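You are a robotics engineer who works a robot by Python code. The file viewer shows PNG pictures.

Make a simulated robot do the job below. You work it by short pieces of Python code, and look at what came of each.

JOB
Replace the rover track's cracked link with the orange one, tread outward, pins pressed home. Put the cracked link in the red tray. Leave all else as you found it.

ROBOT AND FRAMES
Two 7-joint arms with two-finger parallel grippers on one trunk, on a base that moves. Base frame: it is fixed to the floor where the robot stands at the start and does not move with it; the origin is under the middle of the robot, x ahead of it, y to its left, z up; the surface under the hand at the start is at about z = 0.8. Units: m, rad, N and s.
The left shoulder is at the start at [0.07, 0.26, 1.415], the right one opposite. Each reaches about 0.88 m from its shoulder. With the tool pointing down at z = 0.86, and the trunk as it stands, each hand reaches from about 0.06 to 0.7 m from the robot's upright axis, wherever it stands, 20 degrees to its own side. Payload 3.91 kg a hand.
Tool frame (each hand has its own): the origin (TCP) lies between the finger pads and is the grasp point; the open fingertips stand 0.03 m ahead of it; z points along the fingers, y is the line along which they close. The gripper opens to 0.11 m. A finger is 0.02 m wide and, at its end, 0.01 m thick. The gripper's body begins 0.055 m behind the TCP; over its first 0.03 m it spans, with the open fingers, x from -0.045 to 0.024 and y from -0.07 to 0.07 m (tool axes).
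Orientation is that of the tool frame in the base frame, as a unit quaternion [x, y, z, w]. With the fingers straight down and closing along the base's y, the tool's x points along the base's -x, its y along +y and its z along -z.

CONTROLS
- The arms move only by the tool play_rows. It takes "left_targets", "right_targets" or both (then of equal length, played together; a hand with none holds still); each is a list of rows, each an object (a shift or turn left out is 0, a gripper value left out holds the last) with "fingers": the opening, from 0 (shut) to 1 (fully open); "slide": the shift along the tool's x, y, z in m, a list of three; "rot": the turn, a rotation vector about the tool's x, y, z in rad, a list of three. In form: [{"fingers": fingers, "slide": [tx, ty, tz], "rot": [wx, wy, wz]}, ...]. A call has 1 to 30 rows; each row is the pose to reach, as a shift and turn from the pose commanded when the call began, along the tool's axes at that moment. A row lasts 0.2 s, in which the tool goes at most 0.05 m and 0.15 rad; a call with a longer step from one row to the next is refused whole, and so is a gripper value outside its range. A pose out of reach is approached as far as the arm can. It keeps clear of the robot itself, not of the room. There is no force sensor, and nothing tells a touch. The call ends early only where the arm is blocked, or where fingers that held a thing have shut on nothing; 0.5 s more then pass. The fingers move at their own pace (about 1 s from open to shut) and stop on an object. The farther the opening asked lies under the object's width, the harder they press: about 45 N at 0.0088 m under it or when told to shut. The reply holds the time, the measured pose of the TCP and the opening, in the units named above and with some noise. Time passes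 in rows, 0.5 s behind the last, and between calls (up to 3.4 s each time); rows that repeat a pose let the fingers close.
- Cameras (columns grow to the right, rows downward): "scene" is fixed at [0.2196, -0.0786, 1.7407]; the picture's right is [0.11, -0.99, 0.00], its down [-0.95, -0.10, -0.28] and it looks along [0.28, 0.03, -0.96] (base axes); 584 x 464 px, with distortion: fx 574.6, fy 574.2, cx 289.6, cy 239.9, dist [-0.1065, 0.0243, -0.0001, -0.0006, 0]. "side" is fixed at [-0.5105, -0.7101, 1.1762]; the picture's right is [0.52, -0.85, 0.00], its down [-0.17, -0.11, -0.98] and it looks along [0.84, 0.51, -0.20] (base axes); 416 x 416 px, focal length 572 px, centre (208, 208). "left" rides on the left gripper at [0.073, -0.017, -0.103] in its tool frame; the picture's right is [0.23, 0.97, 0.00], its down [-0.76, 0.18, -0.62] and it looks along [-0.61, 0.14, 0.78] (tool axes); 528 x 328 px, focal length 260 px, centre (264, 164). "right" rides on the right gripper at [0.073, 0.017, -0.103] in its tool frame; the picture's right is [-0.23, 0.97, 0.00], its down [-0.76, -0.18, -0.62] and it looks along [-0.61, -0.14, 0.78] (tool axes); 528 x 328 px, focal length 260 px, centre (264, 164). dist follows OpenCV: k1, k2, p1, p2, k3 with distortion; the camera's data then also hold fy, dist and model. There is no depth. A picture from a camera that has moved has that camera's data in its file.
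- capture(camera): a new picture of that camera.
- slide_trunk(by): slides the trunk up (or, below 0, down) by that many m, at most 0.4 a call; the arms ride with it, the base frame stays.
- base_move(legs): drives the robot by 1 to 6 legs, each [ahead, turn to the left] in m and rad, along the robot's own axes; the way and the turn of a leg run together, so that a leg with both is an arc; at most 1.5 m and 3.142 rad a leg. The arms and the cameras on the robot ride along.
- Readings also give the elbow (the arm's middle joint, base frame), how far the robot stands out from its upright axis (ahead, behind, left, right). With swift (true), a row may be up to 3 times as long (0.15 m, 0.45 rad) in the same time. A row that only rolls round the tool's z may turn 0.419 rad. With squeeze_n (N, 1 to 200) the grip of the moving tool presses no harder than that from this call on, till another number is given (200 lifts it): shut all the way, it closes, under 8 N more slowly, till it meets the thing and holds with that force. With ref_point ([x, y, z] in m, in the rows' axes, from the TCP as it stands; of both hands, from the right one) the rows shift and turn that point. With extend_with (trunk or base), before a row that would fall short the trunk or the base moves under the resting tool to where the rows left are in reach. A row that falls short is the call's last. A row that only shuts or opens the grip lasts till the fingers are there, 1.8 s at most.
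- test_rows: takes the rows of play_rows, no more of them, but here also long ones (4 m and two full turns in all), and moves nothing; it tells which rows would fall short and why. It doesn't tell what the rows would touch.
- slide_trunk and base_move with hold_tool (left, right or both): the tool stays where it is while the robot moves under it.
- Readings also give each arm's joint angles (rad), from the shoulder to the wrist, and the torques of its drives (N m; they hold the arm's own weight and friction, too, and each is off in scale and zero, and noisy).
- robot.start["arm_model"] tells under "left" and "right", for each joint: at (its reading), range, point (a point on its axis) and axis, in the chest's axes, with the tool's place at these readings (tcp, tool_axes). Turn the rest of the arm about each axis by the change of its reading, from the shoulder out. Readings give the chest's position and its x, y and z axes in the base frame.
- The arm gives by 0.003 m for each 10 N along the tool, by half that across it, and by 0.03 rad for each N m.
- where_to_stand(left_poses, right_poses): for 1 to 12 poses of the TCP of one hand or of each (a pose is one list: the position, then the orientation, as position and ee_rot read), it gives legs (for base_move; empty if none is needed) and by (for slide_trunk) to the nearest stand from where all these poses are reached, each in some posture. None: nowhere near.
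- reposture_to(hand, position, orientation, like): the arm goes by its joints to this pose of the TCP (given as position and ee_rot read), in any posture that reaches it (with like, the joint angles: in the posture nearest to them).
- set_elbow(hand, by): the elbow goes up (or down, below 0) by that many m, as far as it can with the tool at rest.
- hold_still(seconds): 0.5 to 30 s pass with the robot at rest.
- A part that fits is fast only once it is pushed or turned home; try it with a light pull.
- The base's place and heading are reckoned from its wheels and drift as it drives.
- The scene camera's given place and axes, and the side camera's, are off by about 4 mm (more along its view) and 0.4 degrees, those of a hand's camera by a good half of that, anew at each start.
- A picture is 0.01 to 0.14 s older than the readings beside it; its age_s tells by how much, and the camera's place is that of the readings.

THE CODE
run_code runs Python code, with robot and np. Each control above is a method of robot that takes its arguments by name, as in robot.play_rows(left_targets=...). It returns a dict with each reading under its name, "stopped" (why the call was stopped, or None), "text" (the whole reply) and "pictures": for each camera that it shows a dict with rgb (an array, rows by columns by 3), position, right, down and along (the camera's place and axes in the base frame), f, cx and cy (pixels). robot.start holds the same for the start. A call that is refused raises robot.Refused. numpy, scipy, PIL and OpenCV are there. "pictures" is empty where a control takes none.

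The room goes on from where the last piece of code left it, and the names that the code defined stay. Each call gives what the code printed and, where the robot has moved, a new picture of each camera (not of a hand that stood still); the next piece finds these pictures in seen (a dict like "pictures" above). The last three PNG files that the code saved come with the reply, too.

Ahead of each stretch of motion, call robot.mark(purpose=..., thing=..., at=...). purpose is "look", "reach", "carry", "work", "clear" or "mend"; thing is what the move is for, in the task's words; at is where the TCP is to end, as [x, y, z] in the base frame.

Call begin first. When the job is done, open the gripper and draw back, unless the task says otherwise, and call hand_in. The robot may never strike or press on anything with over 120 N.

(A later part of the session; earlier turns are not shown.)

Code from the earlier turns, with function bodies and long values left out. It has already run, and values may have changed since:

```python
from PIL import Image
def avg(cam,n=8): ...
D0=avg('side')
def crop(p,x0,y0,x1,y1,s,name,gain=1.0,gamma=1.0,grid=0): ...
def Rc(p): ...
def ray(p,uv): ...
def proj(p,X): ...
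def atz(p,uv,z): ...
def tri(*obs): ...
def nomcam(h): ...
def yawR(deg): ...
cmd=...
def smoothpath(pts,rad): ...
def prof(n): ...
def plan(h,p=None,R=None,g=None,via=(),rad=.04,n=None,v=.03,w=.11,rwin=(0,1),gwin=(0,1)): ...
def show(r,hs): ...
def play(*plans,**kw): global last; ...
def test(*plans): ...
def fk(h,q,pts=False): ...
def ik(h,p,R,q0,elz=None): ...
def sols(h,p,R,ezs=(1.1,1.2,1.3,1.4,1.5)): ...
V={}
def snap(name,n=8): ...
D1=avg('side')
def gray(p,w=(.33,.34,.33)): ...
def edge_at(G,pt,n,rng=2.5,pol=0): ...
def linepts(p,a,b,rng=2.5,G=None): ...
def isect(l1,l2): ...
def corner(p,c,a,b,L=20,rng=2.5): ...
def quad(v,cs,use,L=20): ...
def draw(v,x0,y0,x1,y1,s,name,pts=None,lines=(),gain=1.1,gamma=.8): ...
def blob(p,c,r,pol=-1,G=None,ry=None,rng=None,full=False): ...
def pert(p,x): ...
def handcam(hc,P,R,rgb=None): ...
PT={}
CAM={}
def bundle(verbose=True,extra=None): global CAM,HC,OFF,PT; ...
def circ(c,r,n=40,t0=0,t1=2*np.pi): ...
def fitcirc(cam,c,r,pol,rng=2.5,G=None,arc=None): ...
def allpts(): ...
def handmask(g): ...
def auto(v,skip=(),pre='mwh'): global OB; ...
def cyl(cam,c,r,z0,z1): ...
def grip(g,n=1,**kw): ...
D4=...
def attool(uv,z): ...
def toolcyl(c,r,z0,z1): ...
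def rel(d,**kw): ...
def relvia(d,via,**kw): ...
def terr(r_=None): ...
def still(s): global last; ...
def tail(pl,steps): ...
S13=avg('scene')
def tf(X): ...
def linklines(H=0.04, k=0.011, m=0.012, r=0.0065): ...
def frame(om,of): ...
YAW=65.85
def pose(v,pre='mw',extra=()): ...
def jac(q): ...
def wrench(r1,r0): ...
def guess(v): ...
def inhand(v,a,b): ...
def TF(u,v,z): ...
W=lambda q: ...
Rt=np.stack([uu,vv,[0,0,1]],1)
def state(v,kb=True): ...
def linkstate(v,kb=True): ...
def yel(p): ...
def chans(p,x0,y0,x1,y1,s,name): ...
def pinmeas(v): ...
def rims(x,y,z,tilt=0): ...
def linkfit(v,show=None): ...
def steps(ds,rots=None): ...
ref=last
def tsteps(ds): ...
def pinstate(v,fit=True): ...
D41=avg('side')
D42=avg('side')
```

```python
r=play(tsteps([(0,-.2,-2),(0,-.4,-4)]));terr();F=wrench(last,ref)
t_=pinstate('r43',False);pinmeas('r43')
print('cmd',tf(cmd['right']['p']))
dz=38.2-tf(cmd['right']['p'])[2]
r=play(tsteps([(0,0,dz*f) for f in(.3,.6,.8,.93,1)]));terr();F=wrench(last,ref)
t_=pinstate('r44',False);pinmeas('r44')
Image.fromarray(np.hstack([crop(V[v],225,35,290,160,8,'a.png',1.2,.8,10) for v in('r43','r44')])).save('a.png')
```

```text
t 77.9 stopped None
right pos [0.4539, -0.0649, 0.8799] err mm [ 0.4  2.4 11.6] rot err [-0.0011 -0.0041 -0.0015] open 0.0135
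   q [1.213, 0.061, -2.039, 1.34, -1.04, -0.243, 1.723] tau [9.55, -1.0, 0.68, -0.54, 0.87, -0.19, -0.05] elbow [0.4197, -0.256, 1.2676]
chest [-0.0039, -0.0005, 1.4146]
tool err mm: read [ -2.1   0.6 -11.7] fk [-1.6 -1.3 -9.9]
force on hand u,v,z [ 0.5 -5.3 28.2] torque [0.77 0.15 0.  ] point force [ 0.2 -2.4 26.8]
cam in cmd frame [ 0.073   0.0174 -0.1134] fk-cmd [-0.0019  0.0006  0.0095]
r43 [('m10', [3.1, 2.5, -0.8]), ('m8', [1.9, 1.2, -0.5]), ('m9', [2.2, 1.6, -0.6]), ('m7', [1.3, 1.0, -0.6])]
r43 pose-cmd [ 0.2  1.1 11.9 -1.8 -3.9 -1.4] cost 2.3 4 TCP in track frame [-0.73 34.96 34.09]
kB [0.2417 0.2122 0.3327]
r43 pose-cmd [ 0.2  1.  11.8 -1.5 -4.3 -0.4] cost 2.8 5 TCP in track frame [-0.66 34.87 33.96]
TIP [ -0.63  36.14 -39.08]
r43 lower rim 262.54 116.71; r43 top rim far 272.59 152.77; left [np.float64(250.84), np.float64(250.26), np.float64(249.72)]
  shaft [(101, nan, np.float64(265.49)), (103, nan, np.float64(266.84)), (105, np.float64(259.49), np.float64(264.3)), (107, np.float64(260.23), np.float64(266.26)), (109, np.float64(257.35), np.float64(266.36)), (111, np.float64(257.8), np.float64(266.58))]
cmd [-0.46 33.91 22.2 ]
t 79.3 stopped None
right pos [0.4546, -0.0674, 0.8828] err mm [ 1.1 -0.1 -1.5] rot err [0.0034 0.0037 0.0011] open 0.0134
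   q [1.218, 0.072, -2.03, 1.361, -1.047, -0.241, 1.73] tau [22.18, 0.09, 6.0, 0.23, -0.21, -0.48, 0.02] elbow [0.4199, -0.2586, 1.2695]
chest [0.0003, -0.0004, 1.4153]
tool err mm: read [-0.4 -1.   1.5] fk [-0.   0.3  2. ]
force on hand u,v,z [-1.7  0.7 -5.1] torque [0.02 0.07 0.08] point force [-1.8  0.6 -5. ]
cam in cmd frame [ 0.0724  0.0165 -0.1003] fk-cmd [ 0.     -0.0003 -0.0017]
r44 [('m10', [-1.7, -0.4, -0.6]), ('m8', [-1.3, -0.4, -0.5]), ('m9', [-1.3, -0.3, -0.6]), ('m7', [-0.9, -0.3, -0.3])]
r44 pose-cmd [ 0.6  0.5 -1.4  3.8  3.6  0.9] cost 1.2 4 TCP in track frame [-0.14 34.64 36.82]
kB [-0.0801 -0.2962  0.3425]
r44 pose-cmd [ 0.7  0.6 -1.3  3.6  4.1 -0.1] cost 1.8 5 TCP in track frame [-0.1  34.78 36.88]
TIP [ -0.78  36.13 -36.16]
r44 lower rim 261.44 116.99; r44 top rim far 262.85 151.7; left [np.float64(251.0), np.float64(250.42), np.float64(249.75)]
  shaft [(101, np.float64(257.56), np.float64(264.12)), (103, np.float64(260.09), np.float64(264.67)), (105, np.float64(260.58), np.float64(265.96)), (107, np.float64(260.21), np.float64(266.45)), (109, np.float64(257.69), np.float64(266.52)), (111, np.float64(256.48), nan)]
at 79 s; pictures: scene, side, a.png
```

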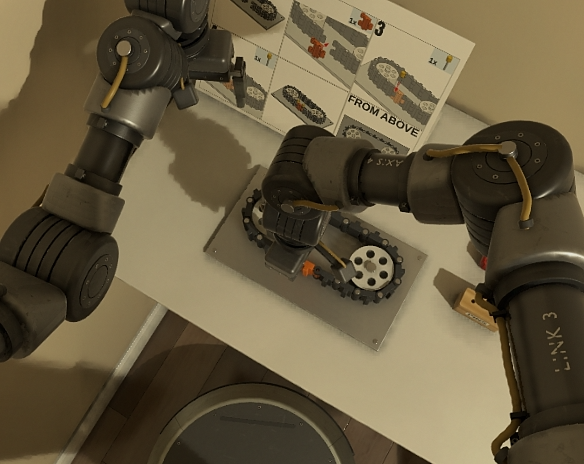

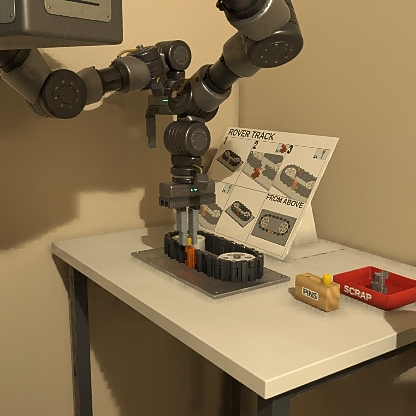

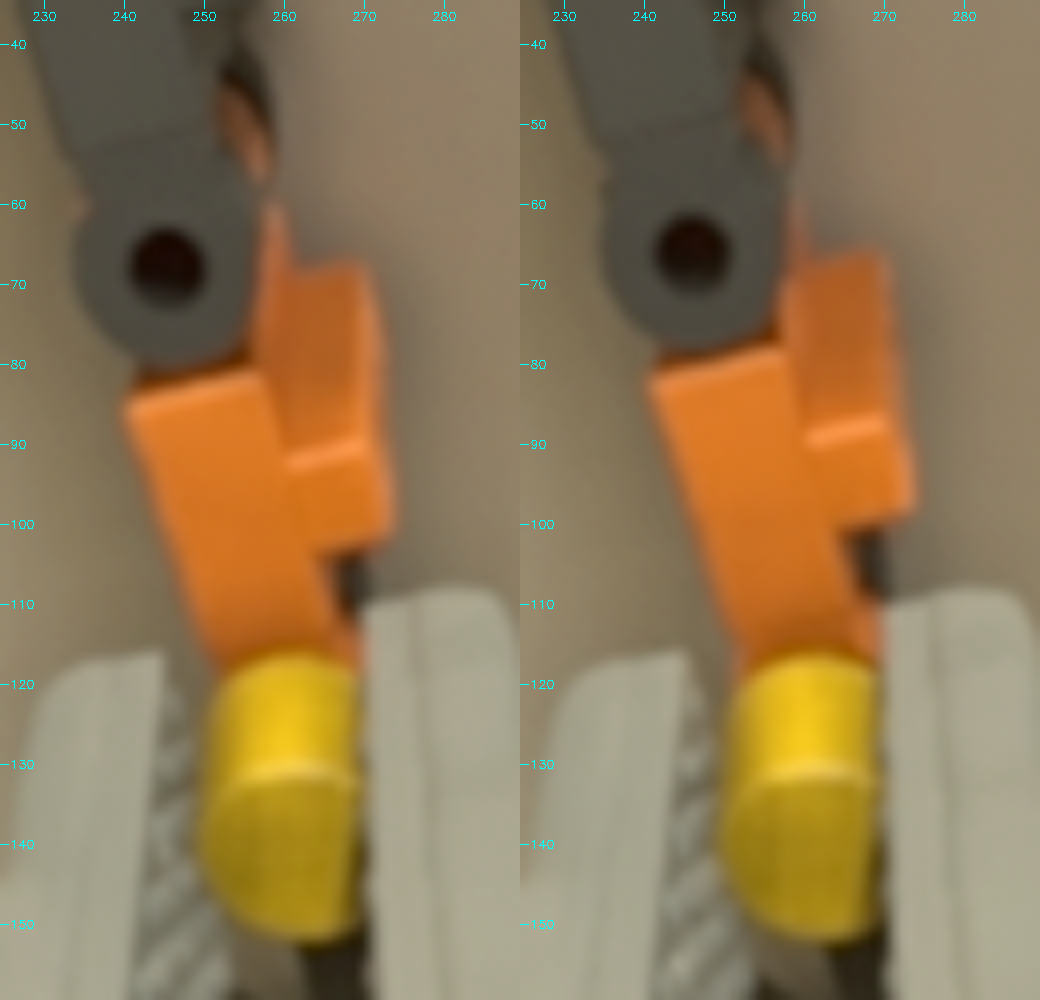

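```python
D44=avg('side',24)
Image.fromarray(np.hstack([crop(q,177,228,199,266,19,'c.png',1.1,.8,5) for q in(D0,D42,D44)])).save('c.png')
for nm,D_ in(('D0',D0),('D1',D1),('D4',D4),('D41',D41),('D42',D42),('D44',D44)):
    Y=yel(D_)[:,188:190].mean(1);Gc=D_['rgb'][:,188:190,1].mean(1)
    print(nm,'Y',Y[232:241].round(0),'G',Gc[241:250].round(0))
for v in('r3','r11','r12','r33','r41','r42','r43','r44'):
    p=V[v];Y=yel(p);print(v,'far',[round(149+(edge_at(Y,(x,149),(0,1),6,-1)[0] or np.nan),2) for x in(260,261,262)],'TCP',tf(CAM[v]['P']))
```

```text
D0 Y [ 15.  24.  34.  38.  46.  77. 124. 156. 164.] G [163. 160. 150. 152. 149. 125.  70.  98.  78.]
D1 Y [ 14.  23.  36.  40.  48.  77. 122. 156. 165.] G [166. 161. 152. 154. 150. 127.  72. 100.  79.]
D4 Y [ 14.  22.  34.  40.  50.  82. 128. 160. 169.] G [170. 165. 154. 156. 153. 130.  77. 101.  81.]
D41 Y [ 18.  23.  43.  77. 108. 121. 122. 122. 121.] G [136. 142. 134.  46.  59.  66.  62.  49.  92.]
D42 Y [ 16.  18.  21.  22.  24.  36.  65.  95. 110.] G [123. 124. 120. 118. 108. 101.  68.  63.  84.]
D44 Y [ 18.  20.  23.  28.  41.  71. 106. 124. 128.] G [142. 138. 132. 141.  90.  58.  46.  40.  84.]
r3 far [np.float64(152.0), np.float64(152.15), np.float64(152.37)] TCP [-0.56 -0.36 30.23]
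r11 far [np.float64(148.92), np.float64(149.22), np.float64(149.21)] TCP [-0.42 37.45 31.25]
r12 far [np.float64(147.6), np.float64(147.42), np.float64(147.48)] TCP [ 1.28 35.9  87.  ]
r33 far [np.float64(149.0), np.float64(149.18), np.float64(149.28)] TCP [ 0.9  35.34 77.4 ]
r41 far [np.float64(149.96), np.float64(150.07), np.float64(150.19)] TCP [-0.07 34.24 41.31]
r42 far [np.float64(149.72), np.float64(150.05), np.float64(150.1)] TCP [-0.58 34.3  35.68]
r43 far [np.float64(151.29), np.float64(151.56), np.float64(151.73)] TCP [-0.66 34.87 33.96]
r44 far [np.float64(151.44), np.float64(151.51), np.float64(151.72)] TCP [-0.1  34.78 36.88]
at 79 s; pictures: c.png
```

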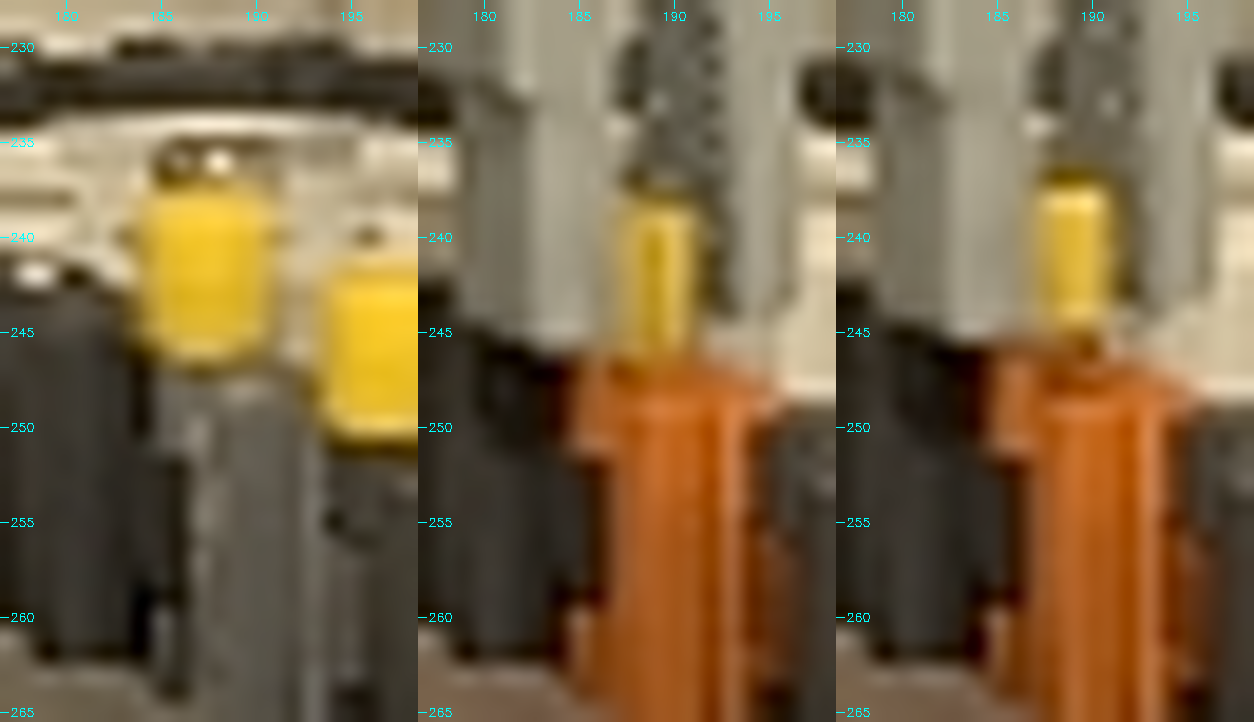

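```python
robot.mark(purpose='work',thing='left pin, press home again',at=TF(0,34.7,34).tolist())
r=play(tsteps([(0,0,1.5),(0,0,3)]));terr();F=wrench(last,ref)
t_=pinstate('r45',False);print('cmd',tf(cmd['right']['p']))
r=play(tsteps([(0,0,3),(0,0,6),(0,0,8)]));terr();F=wrench(last,ref)
t_=pinstate('r46',False);print('cmd',tf(cmd['right']['p']))
Image.fromarray(np.hstack([crop(V[v],225,35,290,160,8,'a.png',1.2,.8,10) for v in('r45','r46')])).save('a.png')
```

```text
t 80.0 stopped None
right pos [0.4547, -0.0672, 0.8862] err mm [ 1.2  0.1 -1.1] rot err [ 0.0017  0.0026 -0.0016] open 0.0134
   q [1.223, 0.075, -2.025, 1.375, -1.054, -0.246, 1.737] tau [21.8, -0.11, 5.93, 0.23, -0.32, -0.3, 0.05] elbow [0.4209, -0.2595, 1.2709]
chest [0.0004, -0.0003, 1.4153]
tool err mm: read [-0.6 -1.   1.1] fk [-0.2  0.9  1.5]
force on hand u,v,z [-1.7 -0.2 -4.5] torque [ 0.4  -0.07  0.11] point force [-1.2  1.  -5.1]
cam in cmd frame [ 0.0723  0.0168 -0.1   ] fk-cmd [-0.0003  0.0002 -0.0012]
r45 [('m10', [-1.7, -0.8, -0.6]), ('m8', [-1.2, -0.6, -0.6]), ('m9', [-1.3, -0.8, -0.4]), ('m7', [-1.2, -0.6, -0.6])]
r45 pose-cmd [ 0.7  0.9 -0.9  1.9  2.5 -1.2] cost 1.2 4 TCP in track frame [-0.14 35.02 40.34]
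kB [0.0916 0.2178 0.2999]
r45 pose-cmd [ 0.7  0.8 -0.9  2.   2.1 -0.4] cost 1.6 5 TCP in track frame [-0.15 34.92 40.28]
TIP [ -0.65  36.23 -32.75]
cmd [-0.46 33.91 41.2 ]
t 80.9 stopped None
right pos [0.4543, -0.0666, 0.8933] err mm [ 0.8  0.7 -2. ] rot err [0.0073 0.0014 0.0011] open 0.0134
   q [1.236, 0.08, -2.016, 1.395, -1.068, -0.246, 1.749] tau [22.71, -0.05, 5.48, 1.0, -0.46, -0.39, -0.01] elbow [0.4256, -0.2646, 1.2794]
chest [0.0005, -0.0002, 1.4154]
tool err mm: read [-1.  -0.4  2. ] fk [-0.8 -0.1  1.8]
force on hand u,v,z [-0.   3.3 -7.5] torque [-0.39  0.34  0.02] point force [-1.3  1.6 -6.4]
cam in cmd frame [ 0.0714  0.0155 -0.0986] fk-cmd [ 0.001   0.0004 -0.0014]
r46 [('m10', [0.5, 0.2, -0.6]), ('m8', [0.2, -0.0, -0.5]), ('m9', [0.4, 0.1, -0.5]), ('m7', [0.2, 0.1, -0.4]), ('m6', [0.2, -0.1, -0.6])]
r46 pose-cmd [ 0.8  0.6 -1.8  7.2  1.4  1.3] cost 0.3 5 TCP in track frame [ 0.02 34.74 47.39]
kB [-0.253  -0.2589  0.2274]
r46 pose-cmd [ 0.8  0.7 -1.7  6.7  2.   0.1] cost 1.1 6 TCP in track frame [-0.04 34.87 47.53]
TIP [ -0.67  36.5  -25.5 ]
cmd [-0.46 33.91 49.2 ]
at 81 s; pictures: scene, right, side, a.png
```

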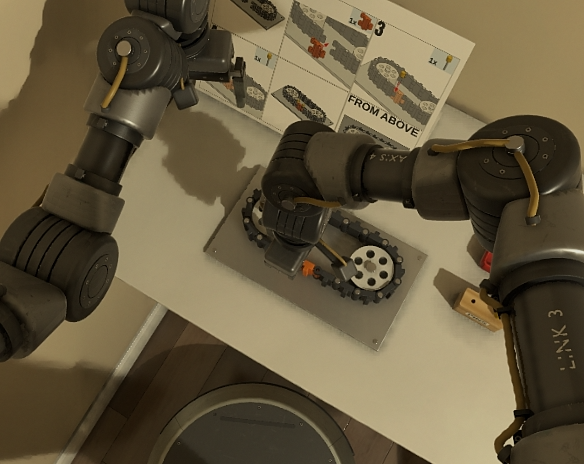

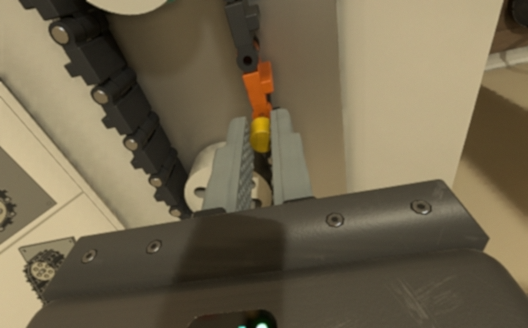

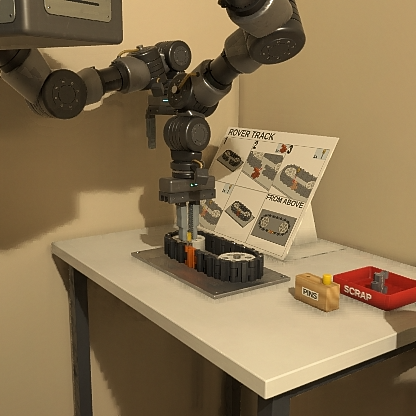

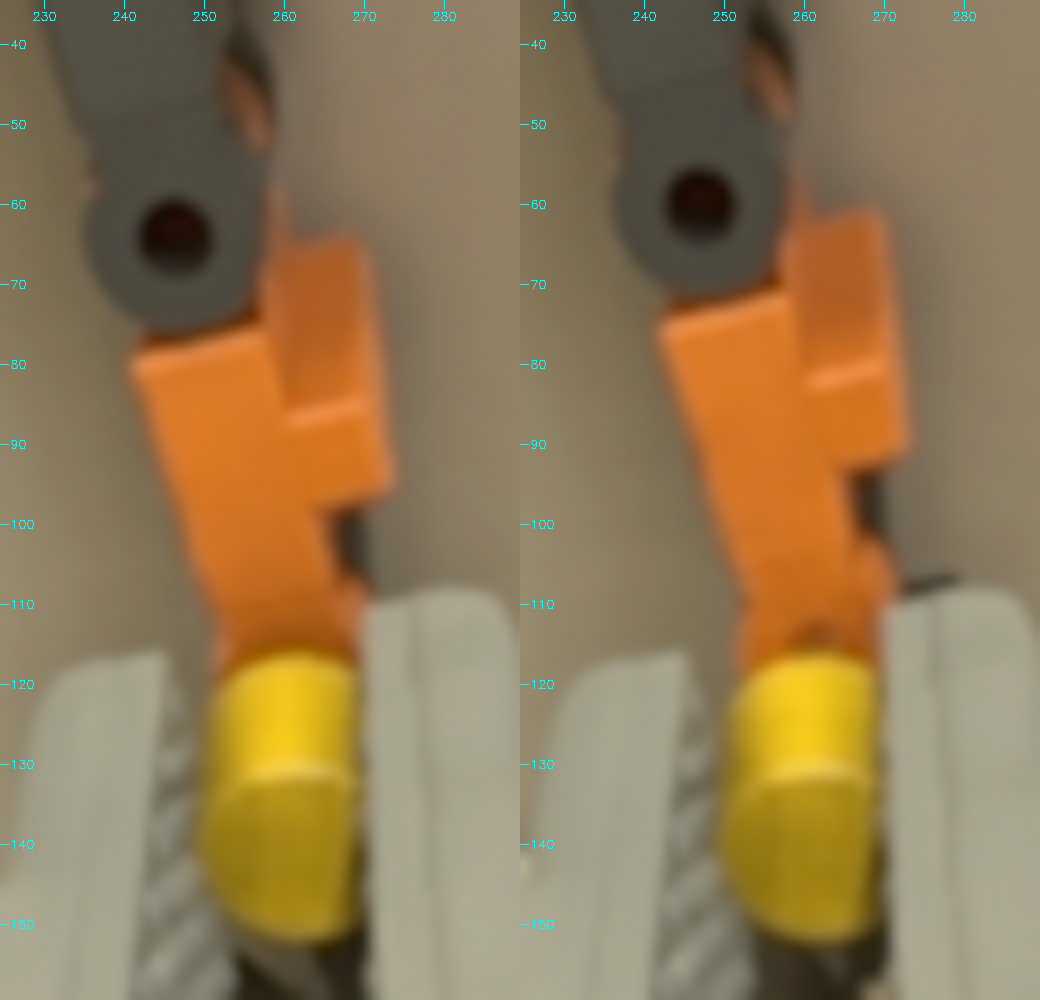

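```python
r=play(tsteps([(0,0,-z) for z in(3,8,12,15.5,18.5,21,22.2)]));terr();F=wrench(last,ref)
t_=pinstate('r47',False);print('cmd',tf(cmd['right']['p']));D47=avg('side',16)
z0=tf(CAM['r47']['P'])[2]
if z0<35.2:
    dz=z0+.8-tf(cmd['right']['p'])[2]
    r=play(tsteps([(0,0,dz*f) for f in(.45,.8,1)]));terr();F=wrench(last,ref)
    t_=pinstate('r48',False);print('cmd',tf(cmd['right']['p']));D48=avg('side',16)
    for nm,D_ in(('D0',D0),('D42',D42),('D47',D47),('D48',D48)):
        Y=yel(D_)[:,188:190].mean(1);Gc=D_['rgb'][:,188:190,1].mean(1);print(nm,'Y',Y[232:241].round(0),'G',Gc[241:250].round(0))
    Image.fromarray(np.hstack([crop(V[v],225,35,290,160,8,'a.png',1.2,.8,10) for v in('r47','r48')])).save('a.png')
    Image.fromarray(np.hstack([crop(q,177,228,199,266,19,'c.png',1.1,.8,5) for q in(D0,D47,D48)])).save('c.png')
```

```text
t 82.5 stopped None
right pos [0.4536, -0.0672, 0.8789] err mm [0.1 0.1 5.8] rot err [-0.0005 -0.0013 -0.0016] open 0.0134
   q [1.208, 0.066, -2.025, 1.342, -1.049, -0.246, 1.717] tau [15.82, -1.16, 3.44, -0.31, 0.34, -0.44, -0.11] elbow [0.4203, -0.2569, 1.2678]
chest [-0.0017, -0.0005, 1.4158]
tool err mm: read [-0.  -0.  -5.8] fk [-1.5 -0.2 -5.9]
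force on hand u,v,z [-0.7 -4.6 12.6] torque [ 0.97  0.19 -0.05] point force [-0.9 -1.1 11. ]
cam in cmd frame [ 0.0723  0.0164 -0.1096] fk-cmd [-0.0008  0.0009  0.0066]
r47 [('m10', [0.4, -2.2, -0.6]), ('m8', [0.2, -1.7, -0.5]), ('m9', [0.1, -2.1, -0.6]), ('m7', [-0.1, -1.7, -0.6])]
r47 pose-cmd [ 0.5  0.8  6.7 -0.8 -1.5 -0.9] cost 1.8 4 TCP in track frame [-0.3  34.82 33.67]
kB [-0.1766 -0.1273  0.3542]
r47 pose-cmd [ 0.5  0.8  6.8 -1.  -1.3 -1.5] cost 2.1 5 TCP in track frame [-0.36 34.88 33.76]
TIP [ -0.54  36.09 -39.28]
cmd [-0.46 33.91 27.  ]
t 83.4 stopped None
right pos [0.4536, -0.0673, 0.879] err mm [ 0.1  0.  -1.7] rot err [ 0.0012 -0.0002 -0.0016] open 0.0134
   q [1.21, 0.07, -2.023, 1.351, -1.051, -0.251, 1.723] tau [21.94, -0.44, 5.91, 0.83, -0.07, -0.22, 0.01] elbow [0.4182, -0.2591, 1.2689]
chest [-0.0004, 0.0007, 1.4155]
tool err mm: read [-0.1 -0.1  1.6] fk [-0.9 -0.4  0.3]
force on hand u,v,z [-0.4  1.3 -5.5] torque [-0.22  0.04  0.06] point force [-0.6  0.4 -5. ]
cam in cmd frame [ 0.0722  0.0162 -0.102 ] fk-cmd [0.0003 0.0013 0.0002]
r48 [('m10', [0.3, -2.7, -0.6]), ('m8', [0.2, -1.8, -0.5]), ('m9', [0.3, -2.2, -0.5]), ('m7', [-0.2, -1.8, -0.5])]
r48 pose-cmd [ 0.7  0.7 -0.9  0.9 -0.4 -0.3] cost 2.8 4 TCP in track frame [-0.07 34.82 33.63]
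kB [-0.4468 -0.0062  0.3341]
r48 pose-cmd [ 0.5  0.8 -0.7  0.4 -0.4 -0.9] cost 3.7 5 TCP in track frame [-0.3  34.82 33.86]
TIP [ -0.58  36.1  -39.18]
cmd [-0.46 33.91 34.56]
D0 Y [ 15.  24.  34.  38.  46.  77. 124. 156. 164.] G [163. 160. 150. 152. 149. 125.  70.  98.  78.]
D42 Y [ 16.  18.  21.  22.  24.  36.  65.  95. 110.] G [123. 124. 120. 118. 108. 101.  68.  63.  84.]
D47 Y [ 14.  17.  20.  21.  24.  36.  70.  99. 112.] G [130. 130. 131. 131. 125. 113.  62.  56.  78.]
D48 Y [ 18.  19.  22.  24.  27.  40.  68.  97. 110.] G [128. 128. 129. 128. 122. 110.  55.  56.  85.]
at 83 s; pictures: scene, right, side, a.png, c.png
```

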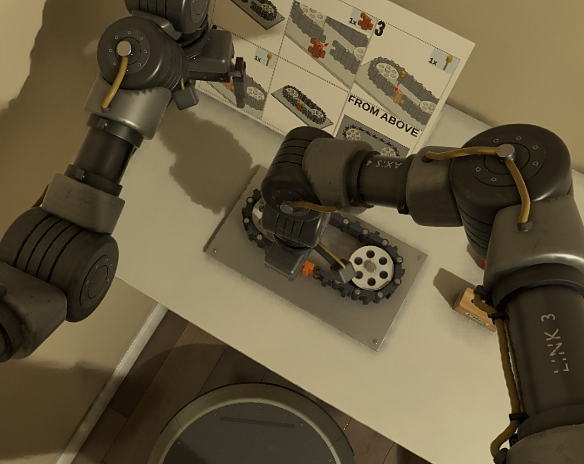

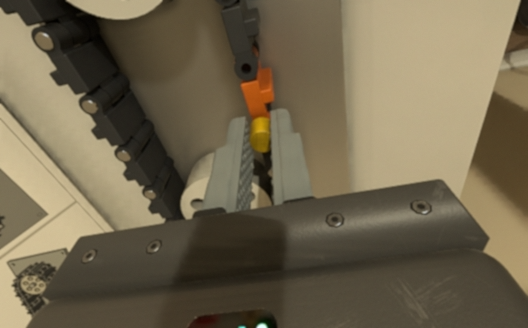

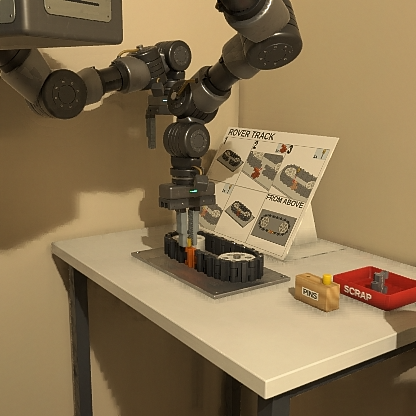

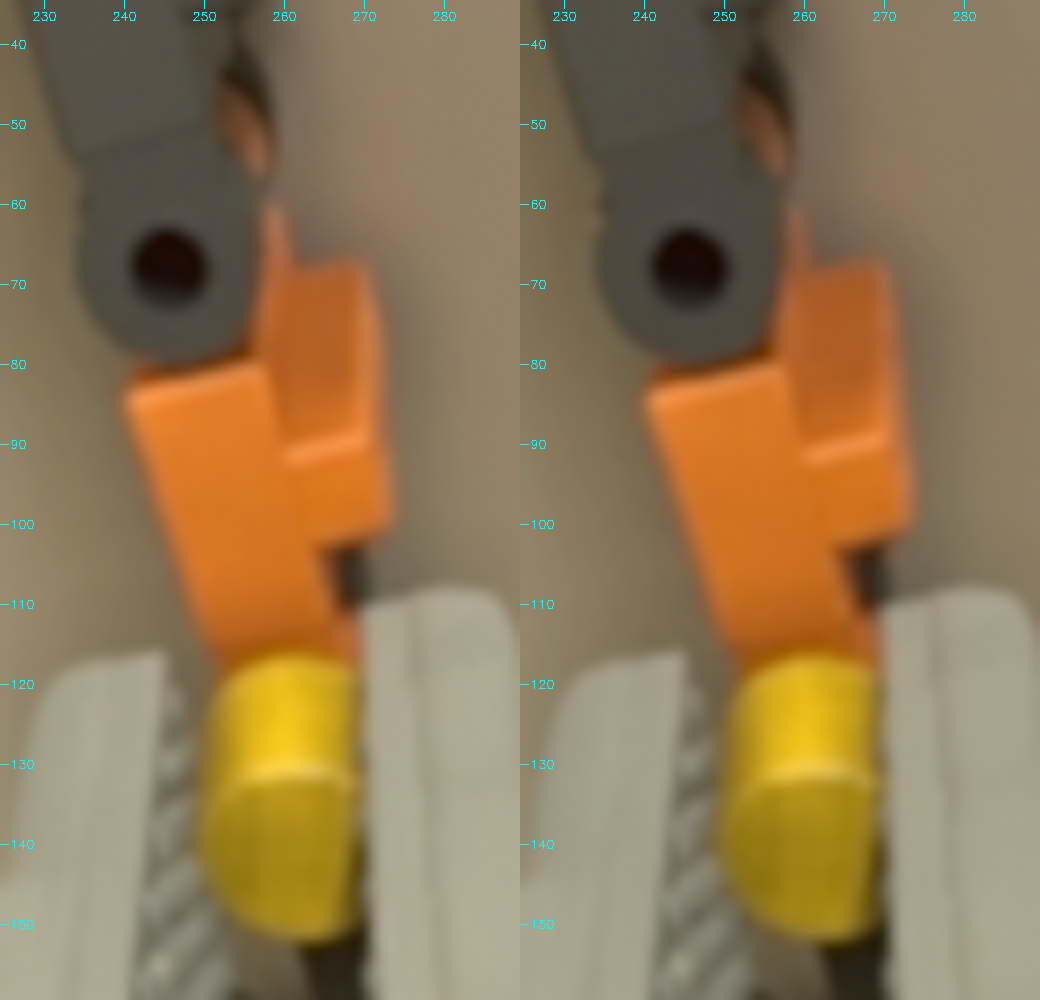

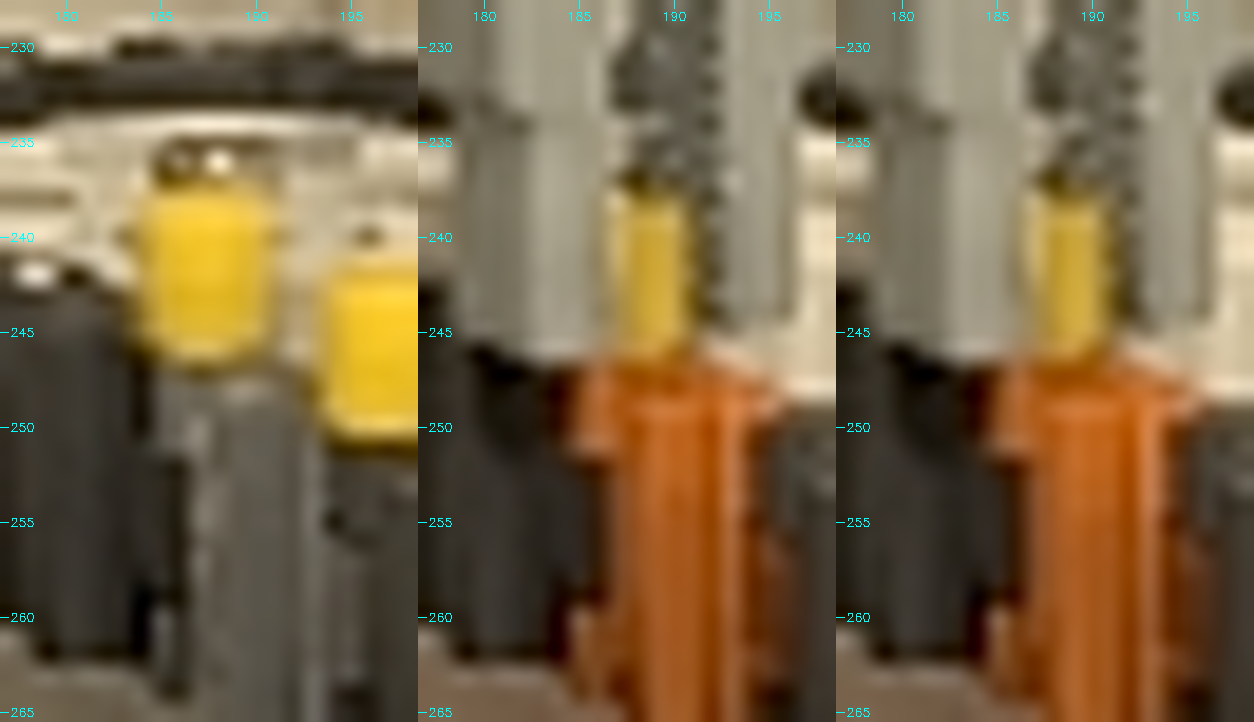

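```python
robot.mark(purpose='clear',thing='left pin in the orange link',at=cmd['right']['p'].tolist())
pl=tsteps([(0,0,-1)]);play(pl);grip(.03)
c=state('r49');linkfit('r49')
Image.fromarray(np.hstack([draw(v,220,35,295,180,7,'a.png',[],[cyl(CAM[v],PT['At'],.0073,.8475,.8632),proj(CAM[v],TF(0,0,0)+linklines()[6]@Rt.T)],1.2) for v in('r10','r49')])).save('a.png')
```

```text
t 83.7 stopped None
right pos [0.4537, -0.0673, 0.879] err mm [ 0.2  0.  -0.7] rot err [ 0.0028  0.0009 -0.0016] open 0.0134
   q [1.21, 0.07, -2.023, 1.351, -1.051, -0.25, 1.721] tau [20.33, -1.38, 5.54, 0.34, 0.01, -0.26, -0.12] elbow [0.4182, -0.2591, 1.2689]
chest [-0.0003, 0.0007, 1.4156]
t 84.5 stopped None
right pos [0.4553, -0.066, 0.88] err mm [1.8 1.3 0.3] rot err [ 0.0012 -0.0002 -0.0016] open 0.03
   q [1.211, 0.072, -2.021, 1.353, -1.052, -0.25, 1.723] tau [18.82, -1.22, 5.35, 0.45, -0.06, -0.07, 0.07] elbow [0.4203, -0.2585, 1.2685]
chest [-0.0007, 0.0007, 1.4157]
cam in cmd frame [ 0.0724  0.017  -0.1031] fk-cmd [0.0002 0.0011 0.0021]
r49 [('m1', [-0.2, 0.5, -0.2]), ('m10', [2.0, 1.6, -0.8]), ('m8', [0.7, 0.2, -0.5]), ('m9', [1.2, 1.0, -0.7])]
r49 pose-cmd [ 1.1  0.6  1.1  0.5 -0.5 -1.1] cost 2.5 4 TCP in track frame [ 0.29 34.96 34.64]
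kB [-0.3536 -0.1121  0.3464]
r49 pose-cmd [ 1.   0.8  1.2 -0.3 -0.8 -2. ] cost 3.6 5 TCP in track frame [ 0.15 35.03 34.74]
r49 link A end u -0.42 v 35.91; B end u 0.31; grow 1.23 res 0.12 n 28
at 85 s; pictures: scene, right, side, a.png
```

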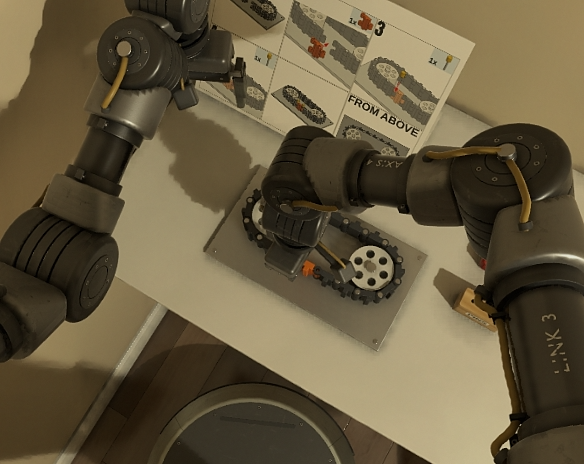

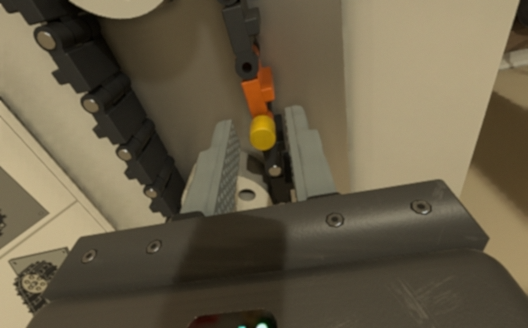

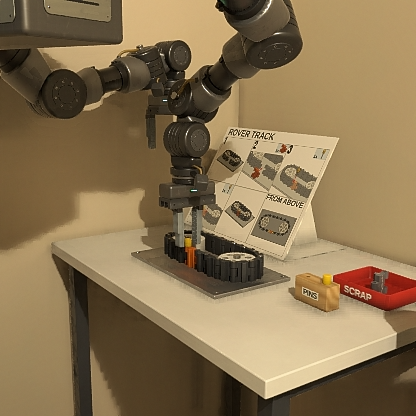

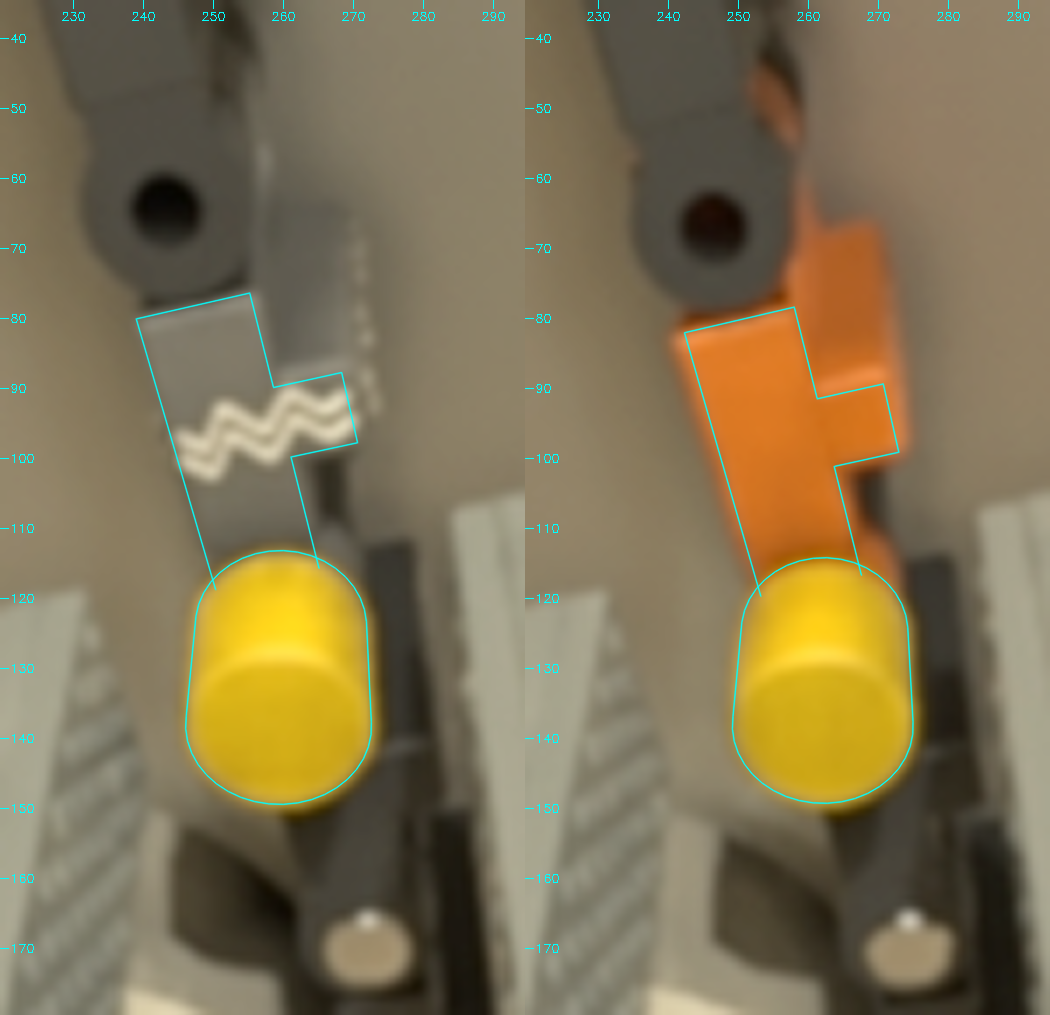

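```python
T=np.array([.3961,-.3926,.8785]);c0=cmd['right']['p'].copy()
robot.mark(purpose='reach',thing='right pin in the PINS block',at=T.tolist())
r=play(tail(plan('right',T+[0,0,.003],yawR(YAW),g=.032,via=[[*c0[:2],.94],[*T[:2],.94]],rad=.03,v=.035,gwin=(.2,.6),rwin=(.2,.8)),[[0,0,-.003]]));terr()
p=snap('r50');draw('r50',220,80,300,170,10,'a.png',[],[toolcyl((0,-.0002),.0073,.0167,.0327)])
D50=avg('side',24);S50=avg('scene')
Image.fromarray(np.hstack([crop(D0,177,228,199,266,19,'c.png',1.1,.8,5),crop(D50,177,228,199,266,19,'c.png',1.1,.8,5),crop(D50,314,255,340,293,19,'c.png',1.1,.8,5)])).save('c.png')
for nm,D_ in(('D0',D0),('D50',D50)):
    Y=yel(D_)[:,186:189].mean(1);Gc=D_['rgb'][:,186:189,1].mean(1);print(nm,'Y',Y[232:241].round(0),'G',Gc[234:250].round(0))
Image.fromarray(np.hstack([crop(q,280,240,340,295,10,'b.png',1.4,.7,10) for q in(S13,S50)])).save('b.png')
```

```text
t 88.3 stopped None
right pos [0.3959, -0.3928, 0.8771] err mm [-0.2 -0.2 -1.4] rot err [ 0.0072 -0.0001  0.0012] open 0.0331
   q [1.216, 0.888, -2.124, 1.7, -0.757, -0.312, 1.161] tau [14.58, 4.04, 4.58, 0.83, 0.1, -0.1, -0.01] elbow [0.3074, -0.5356, 1.3094]
chest [0.0004, -0.0005, 1.4158]
tool err mm: read [0.3 0.1 1.4] fk [0.9 1.8 1.6]
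cam in cmd frame [ 0.0746  0.0173 -0.1009] fk-cmd [-0.0016 -0.0006 -0.0008]
D0 Y [ 15.  23.  34.  38.  46.  76. 126. 159. 167.] G [205.  69. 130.  92. 161. 179. 169. 164. 163. 150. 153. 150. 140.  64.  76.  73.]
D50 Y [ 15.  24.  35.  38.  43.  71. 121. 158. 168.] G [204.  75. 134.  74. 165. 179. 169. 164. 164. 151. 155. 142. 124.  77.  79.  71.]
at 88 s; pictures: scene, right, side, a.png, c.png, b.png
```

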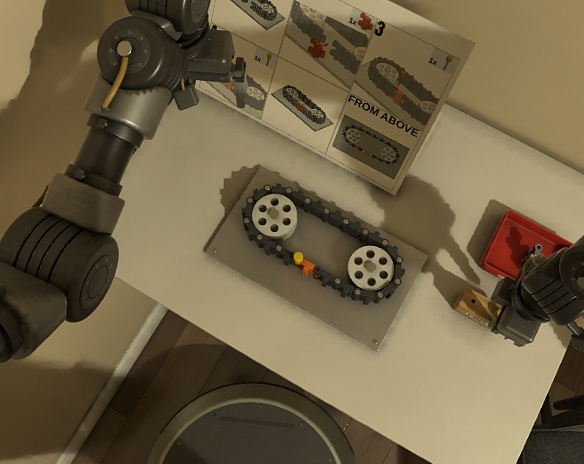

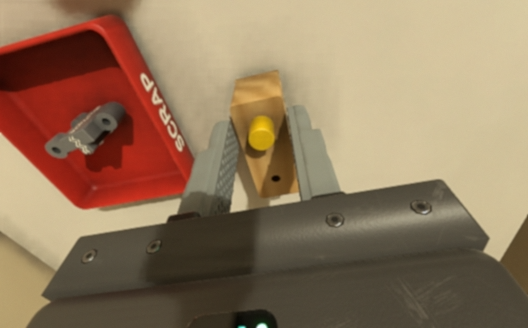

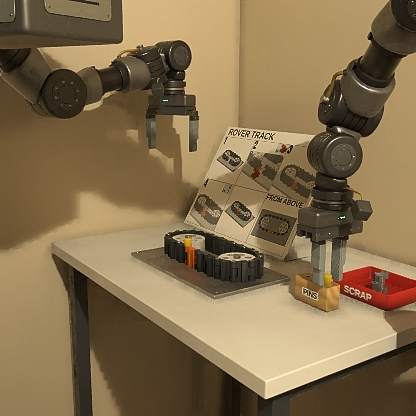

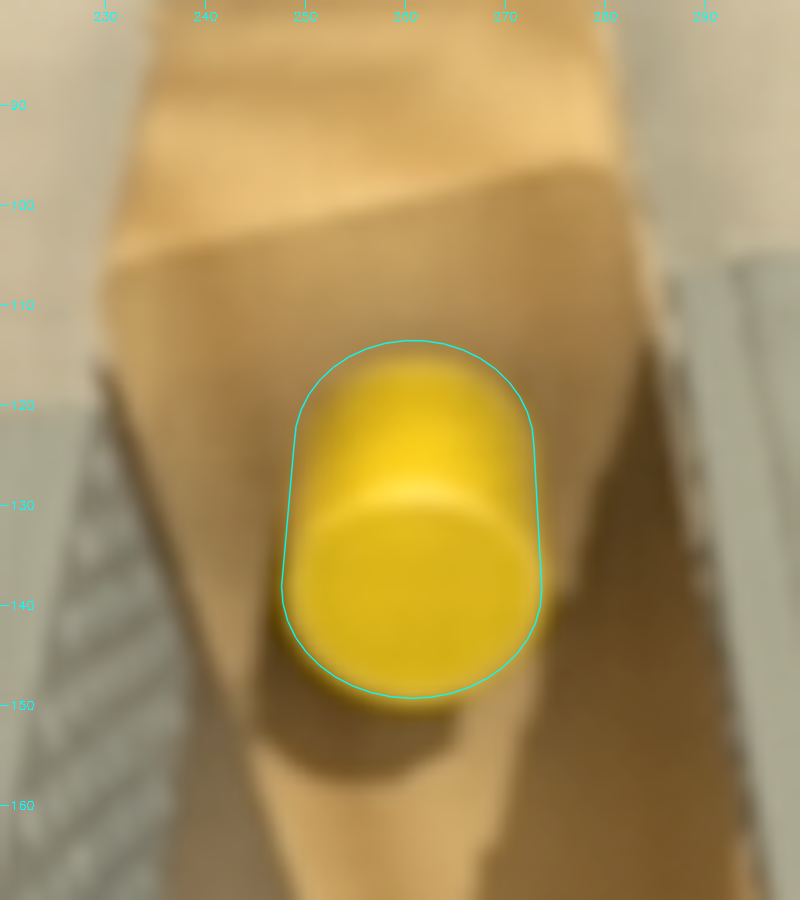

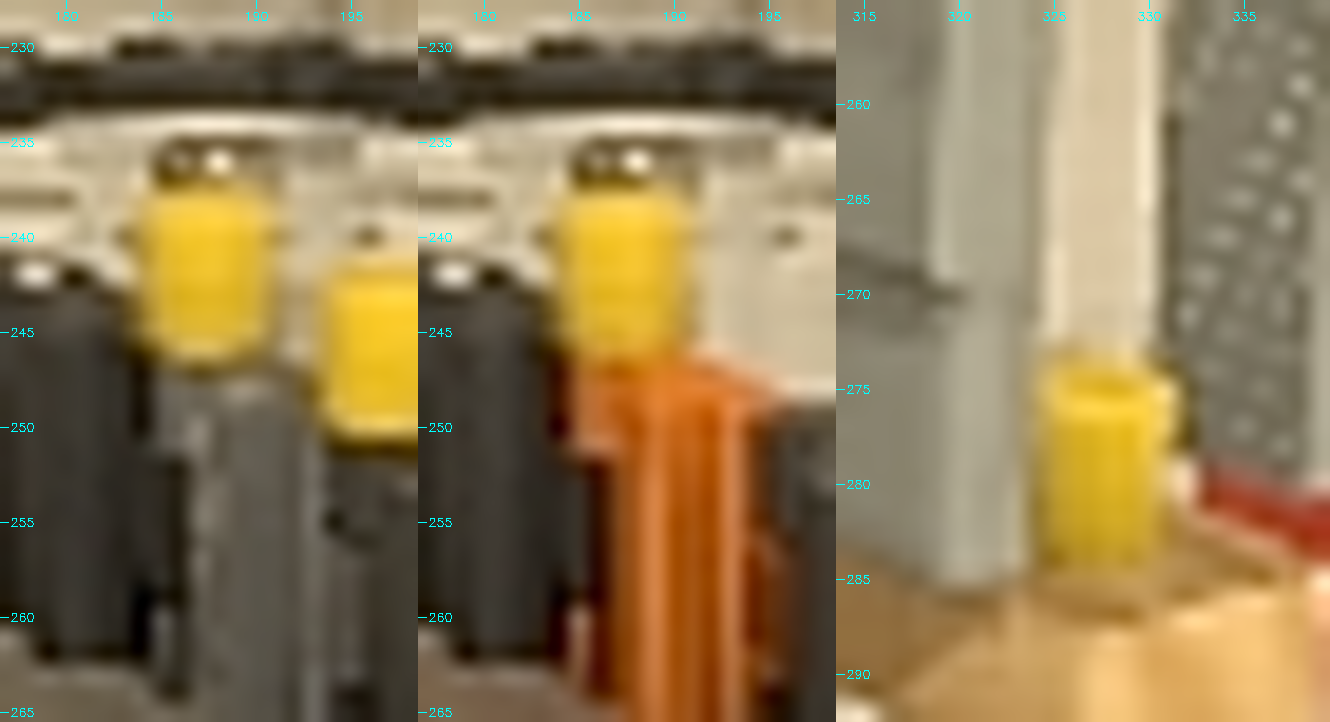

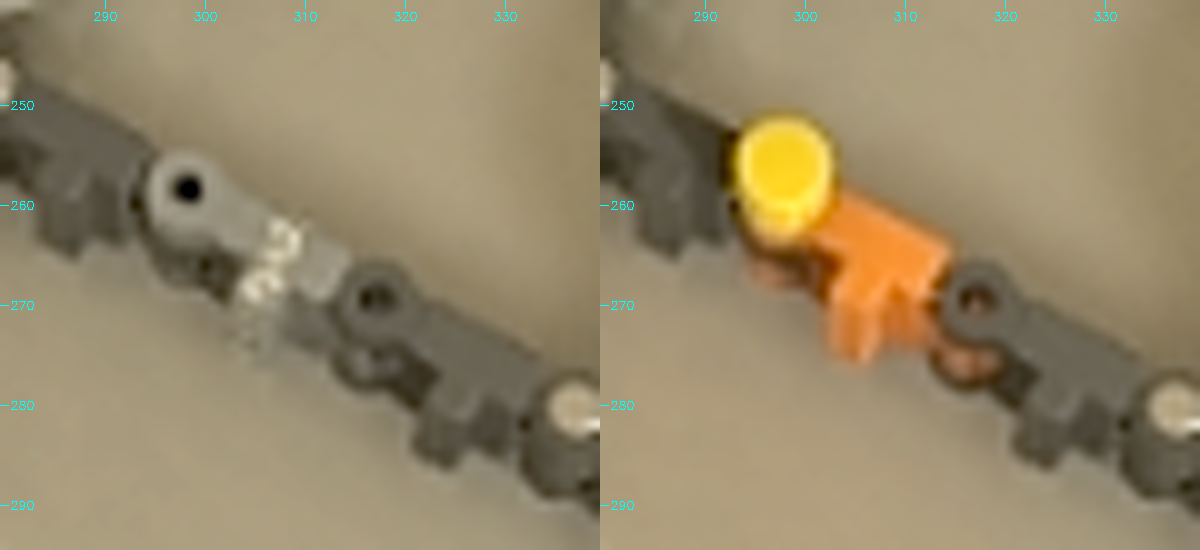

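```python
grip(0.);terr()
p=snap('r51');pinmeas('r51')
if .010<last['right_opening']<.016:
    c0=cmd['right']['p'].copy();T=TF(0,-.7,78)-[.0005,.0008,0]
    robot.mark(purpose='carry',thing='right pin, to the orange link',at=T.tolist())
    pl=tail(plan('right',T+[0,0,.006],via=[[*c0[:2],.955],[*T[:2],.955]],rad=.025,n=18),[[0,0,-.004],[0,0,-.002]])
    r=play(pl);terr();ref=last
    c=state('r52');V['r52']['rgb']=avg('right',24)['rgb'];pinmeas('r52')
    Image.fromarray(np.hstack([crop(V[v],240,80,282,160,10,'a.png',1.4,.8,10) for v in('r4','r33','r52')])).save('a.png');chans(V['r52'],251,85,275,111,18,'b.png')
    D52=avg('side',24);Image.fromarray(np.hstack([crop(q,185,210,210,258,19,'c.png',1.1,.8,5) for q in(D4,D52)])).save('c.png')
```

```text
t 89.1 stopped None
right pos [0.3961, -0.3927, 0.8769] err mm [ 0.  -0.1 -1.6] rot err [ 0.0072 -0.0001  0.0012] open 0.0128
   q [1.216, 0.887, -2.124, 1.698, -0.757, -0.312, 1.161] tau [14.73, 3.42, 4.08, 0.55, 0.05, -0.02, -0.02] elbow [0.3074, -0.5356, 1.3094]
chest [0.0002, -0.0006, 1.4158]
tool err mm: read [ 0.1 -0.   1.6] fk [0.8 1.1 1.8]
cam in cmd frame [ 0.0746  0.0172 -0.1007] fk-cmd [-0.0012 -0.0009 -0.001 ]
r51 lower rim 261.98 115.75; r51 top rim far 260.78 149.85; left [np.float64(250.51), np.float64(250.58), np.float64(249.77)]
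  shaft [(101, np.float64(258.04), nan), (103, np.float64(256.38), np.float64(266.89)), (105, np.float64(260.56), np.float64(265.86)), (107, nan, np.float64(265.97)), (109, np.float64(260.2), np.float64(265.69)), (111, nan, np.float64(265.34))]
t 93.5 stopped None
right pos [0.4413, -0.1004, 0.923] err mm [ 2.  -0.5 -1.1] rot err [ 0.0072 -0.0001  0.0012] open 0.0128
   q [1.299, 0.199, -2.012, 1.616, -1.08, -0.29, 1.826] tau [18.47, -0.68, 5.69, 0.84, 0.08, -0.02, 0.01] elbow [0.4288, -0.3091, 1.3024]
chest [0.0004, -0.0001, 1.4143]
tool err mm: read [-0.4 -2.1  1.1] fk [-0.9 -1.1 -0.4]
cam in cmd frame [ 0.0733  0.0162 -0.1011] fk-cmd [ 0.0018  0.0003 -0.0003]
r52 [('m10', [-0.6, -0.7, -0.7]), ('m11', [-0.1, -0.6, -0.5]), ('m16', [-1.5, -0.5, -0.4]), ('m8', [-0.7, -1.0, -0.5]), ('m9', [-0.6, -1.0, -0.5]), ('wr1', [-0.9, -0.4, 0.5]), ('wr6', [-0.7, -0.5, 0.5]), ('m7', [-0.6, -0.7, -0.4])]
r52 pose-cmd [ 1.3  0.1  0.2  6.3 -0.2  1.4] cost 5.7 8 TCP in track frame [ 0.97 -1.   78.22]
kB [-0.0517  0.1705  0.0065]
r52 pose-cmd [ 1.2  0.1  0.1  6.  -0.7  1.8] cost 6.4 9 TCP in track frame [ 0.9  -1.03 78.15]
r52 lower rim 261.99 115.07; r52 top rim far 261.97 149.41; left [np.float64(250.6), np.float64(250.14), np.float64(249.58)]
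  shaft [(101, np.float64(260.17), nan), (103, np.float64(260.08), np.float64(264.88)), (105, np.float64(260.04), np.float64(264.76)), (107, np.float64(259.98), np.float64(264.74)), (109, np.float64(259.92), np.float64(264.64)), (111, np.float64(259.8), np.float64(264.54))]
at 94 s; pictures: scene, right, side, a.png, b.png, c.png
```

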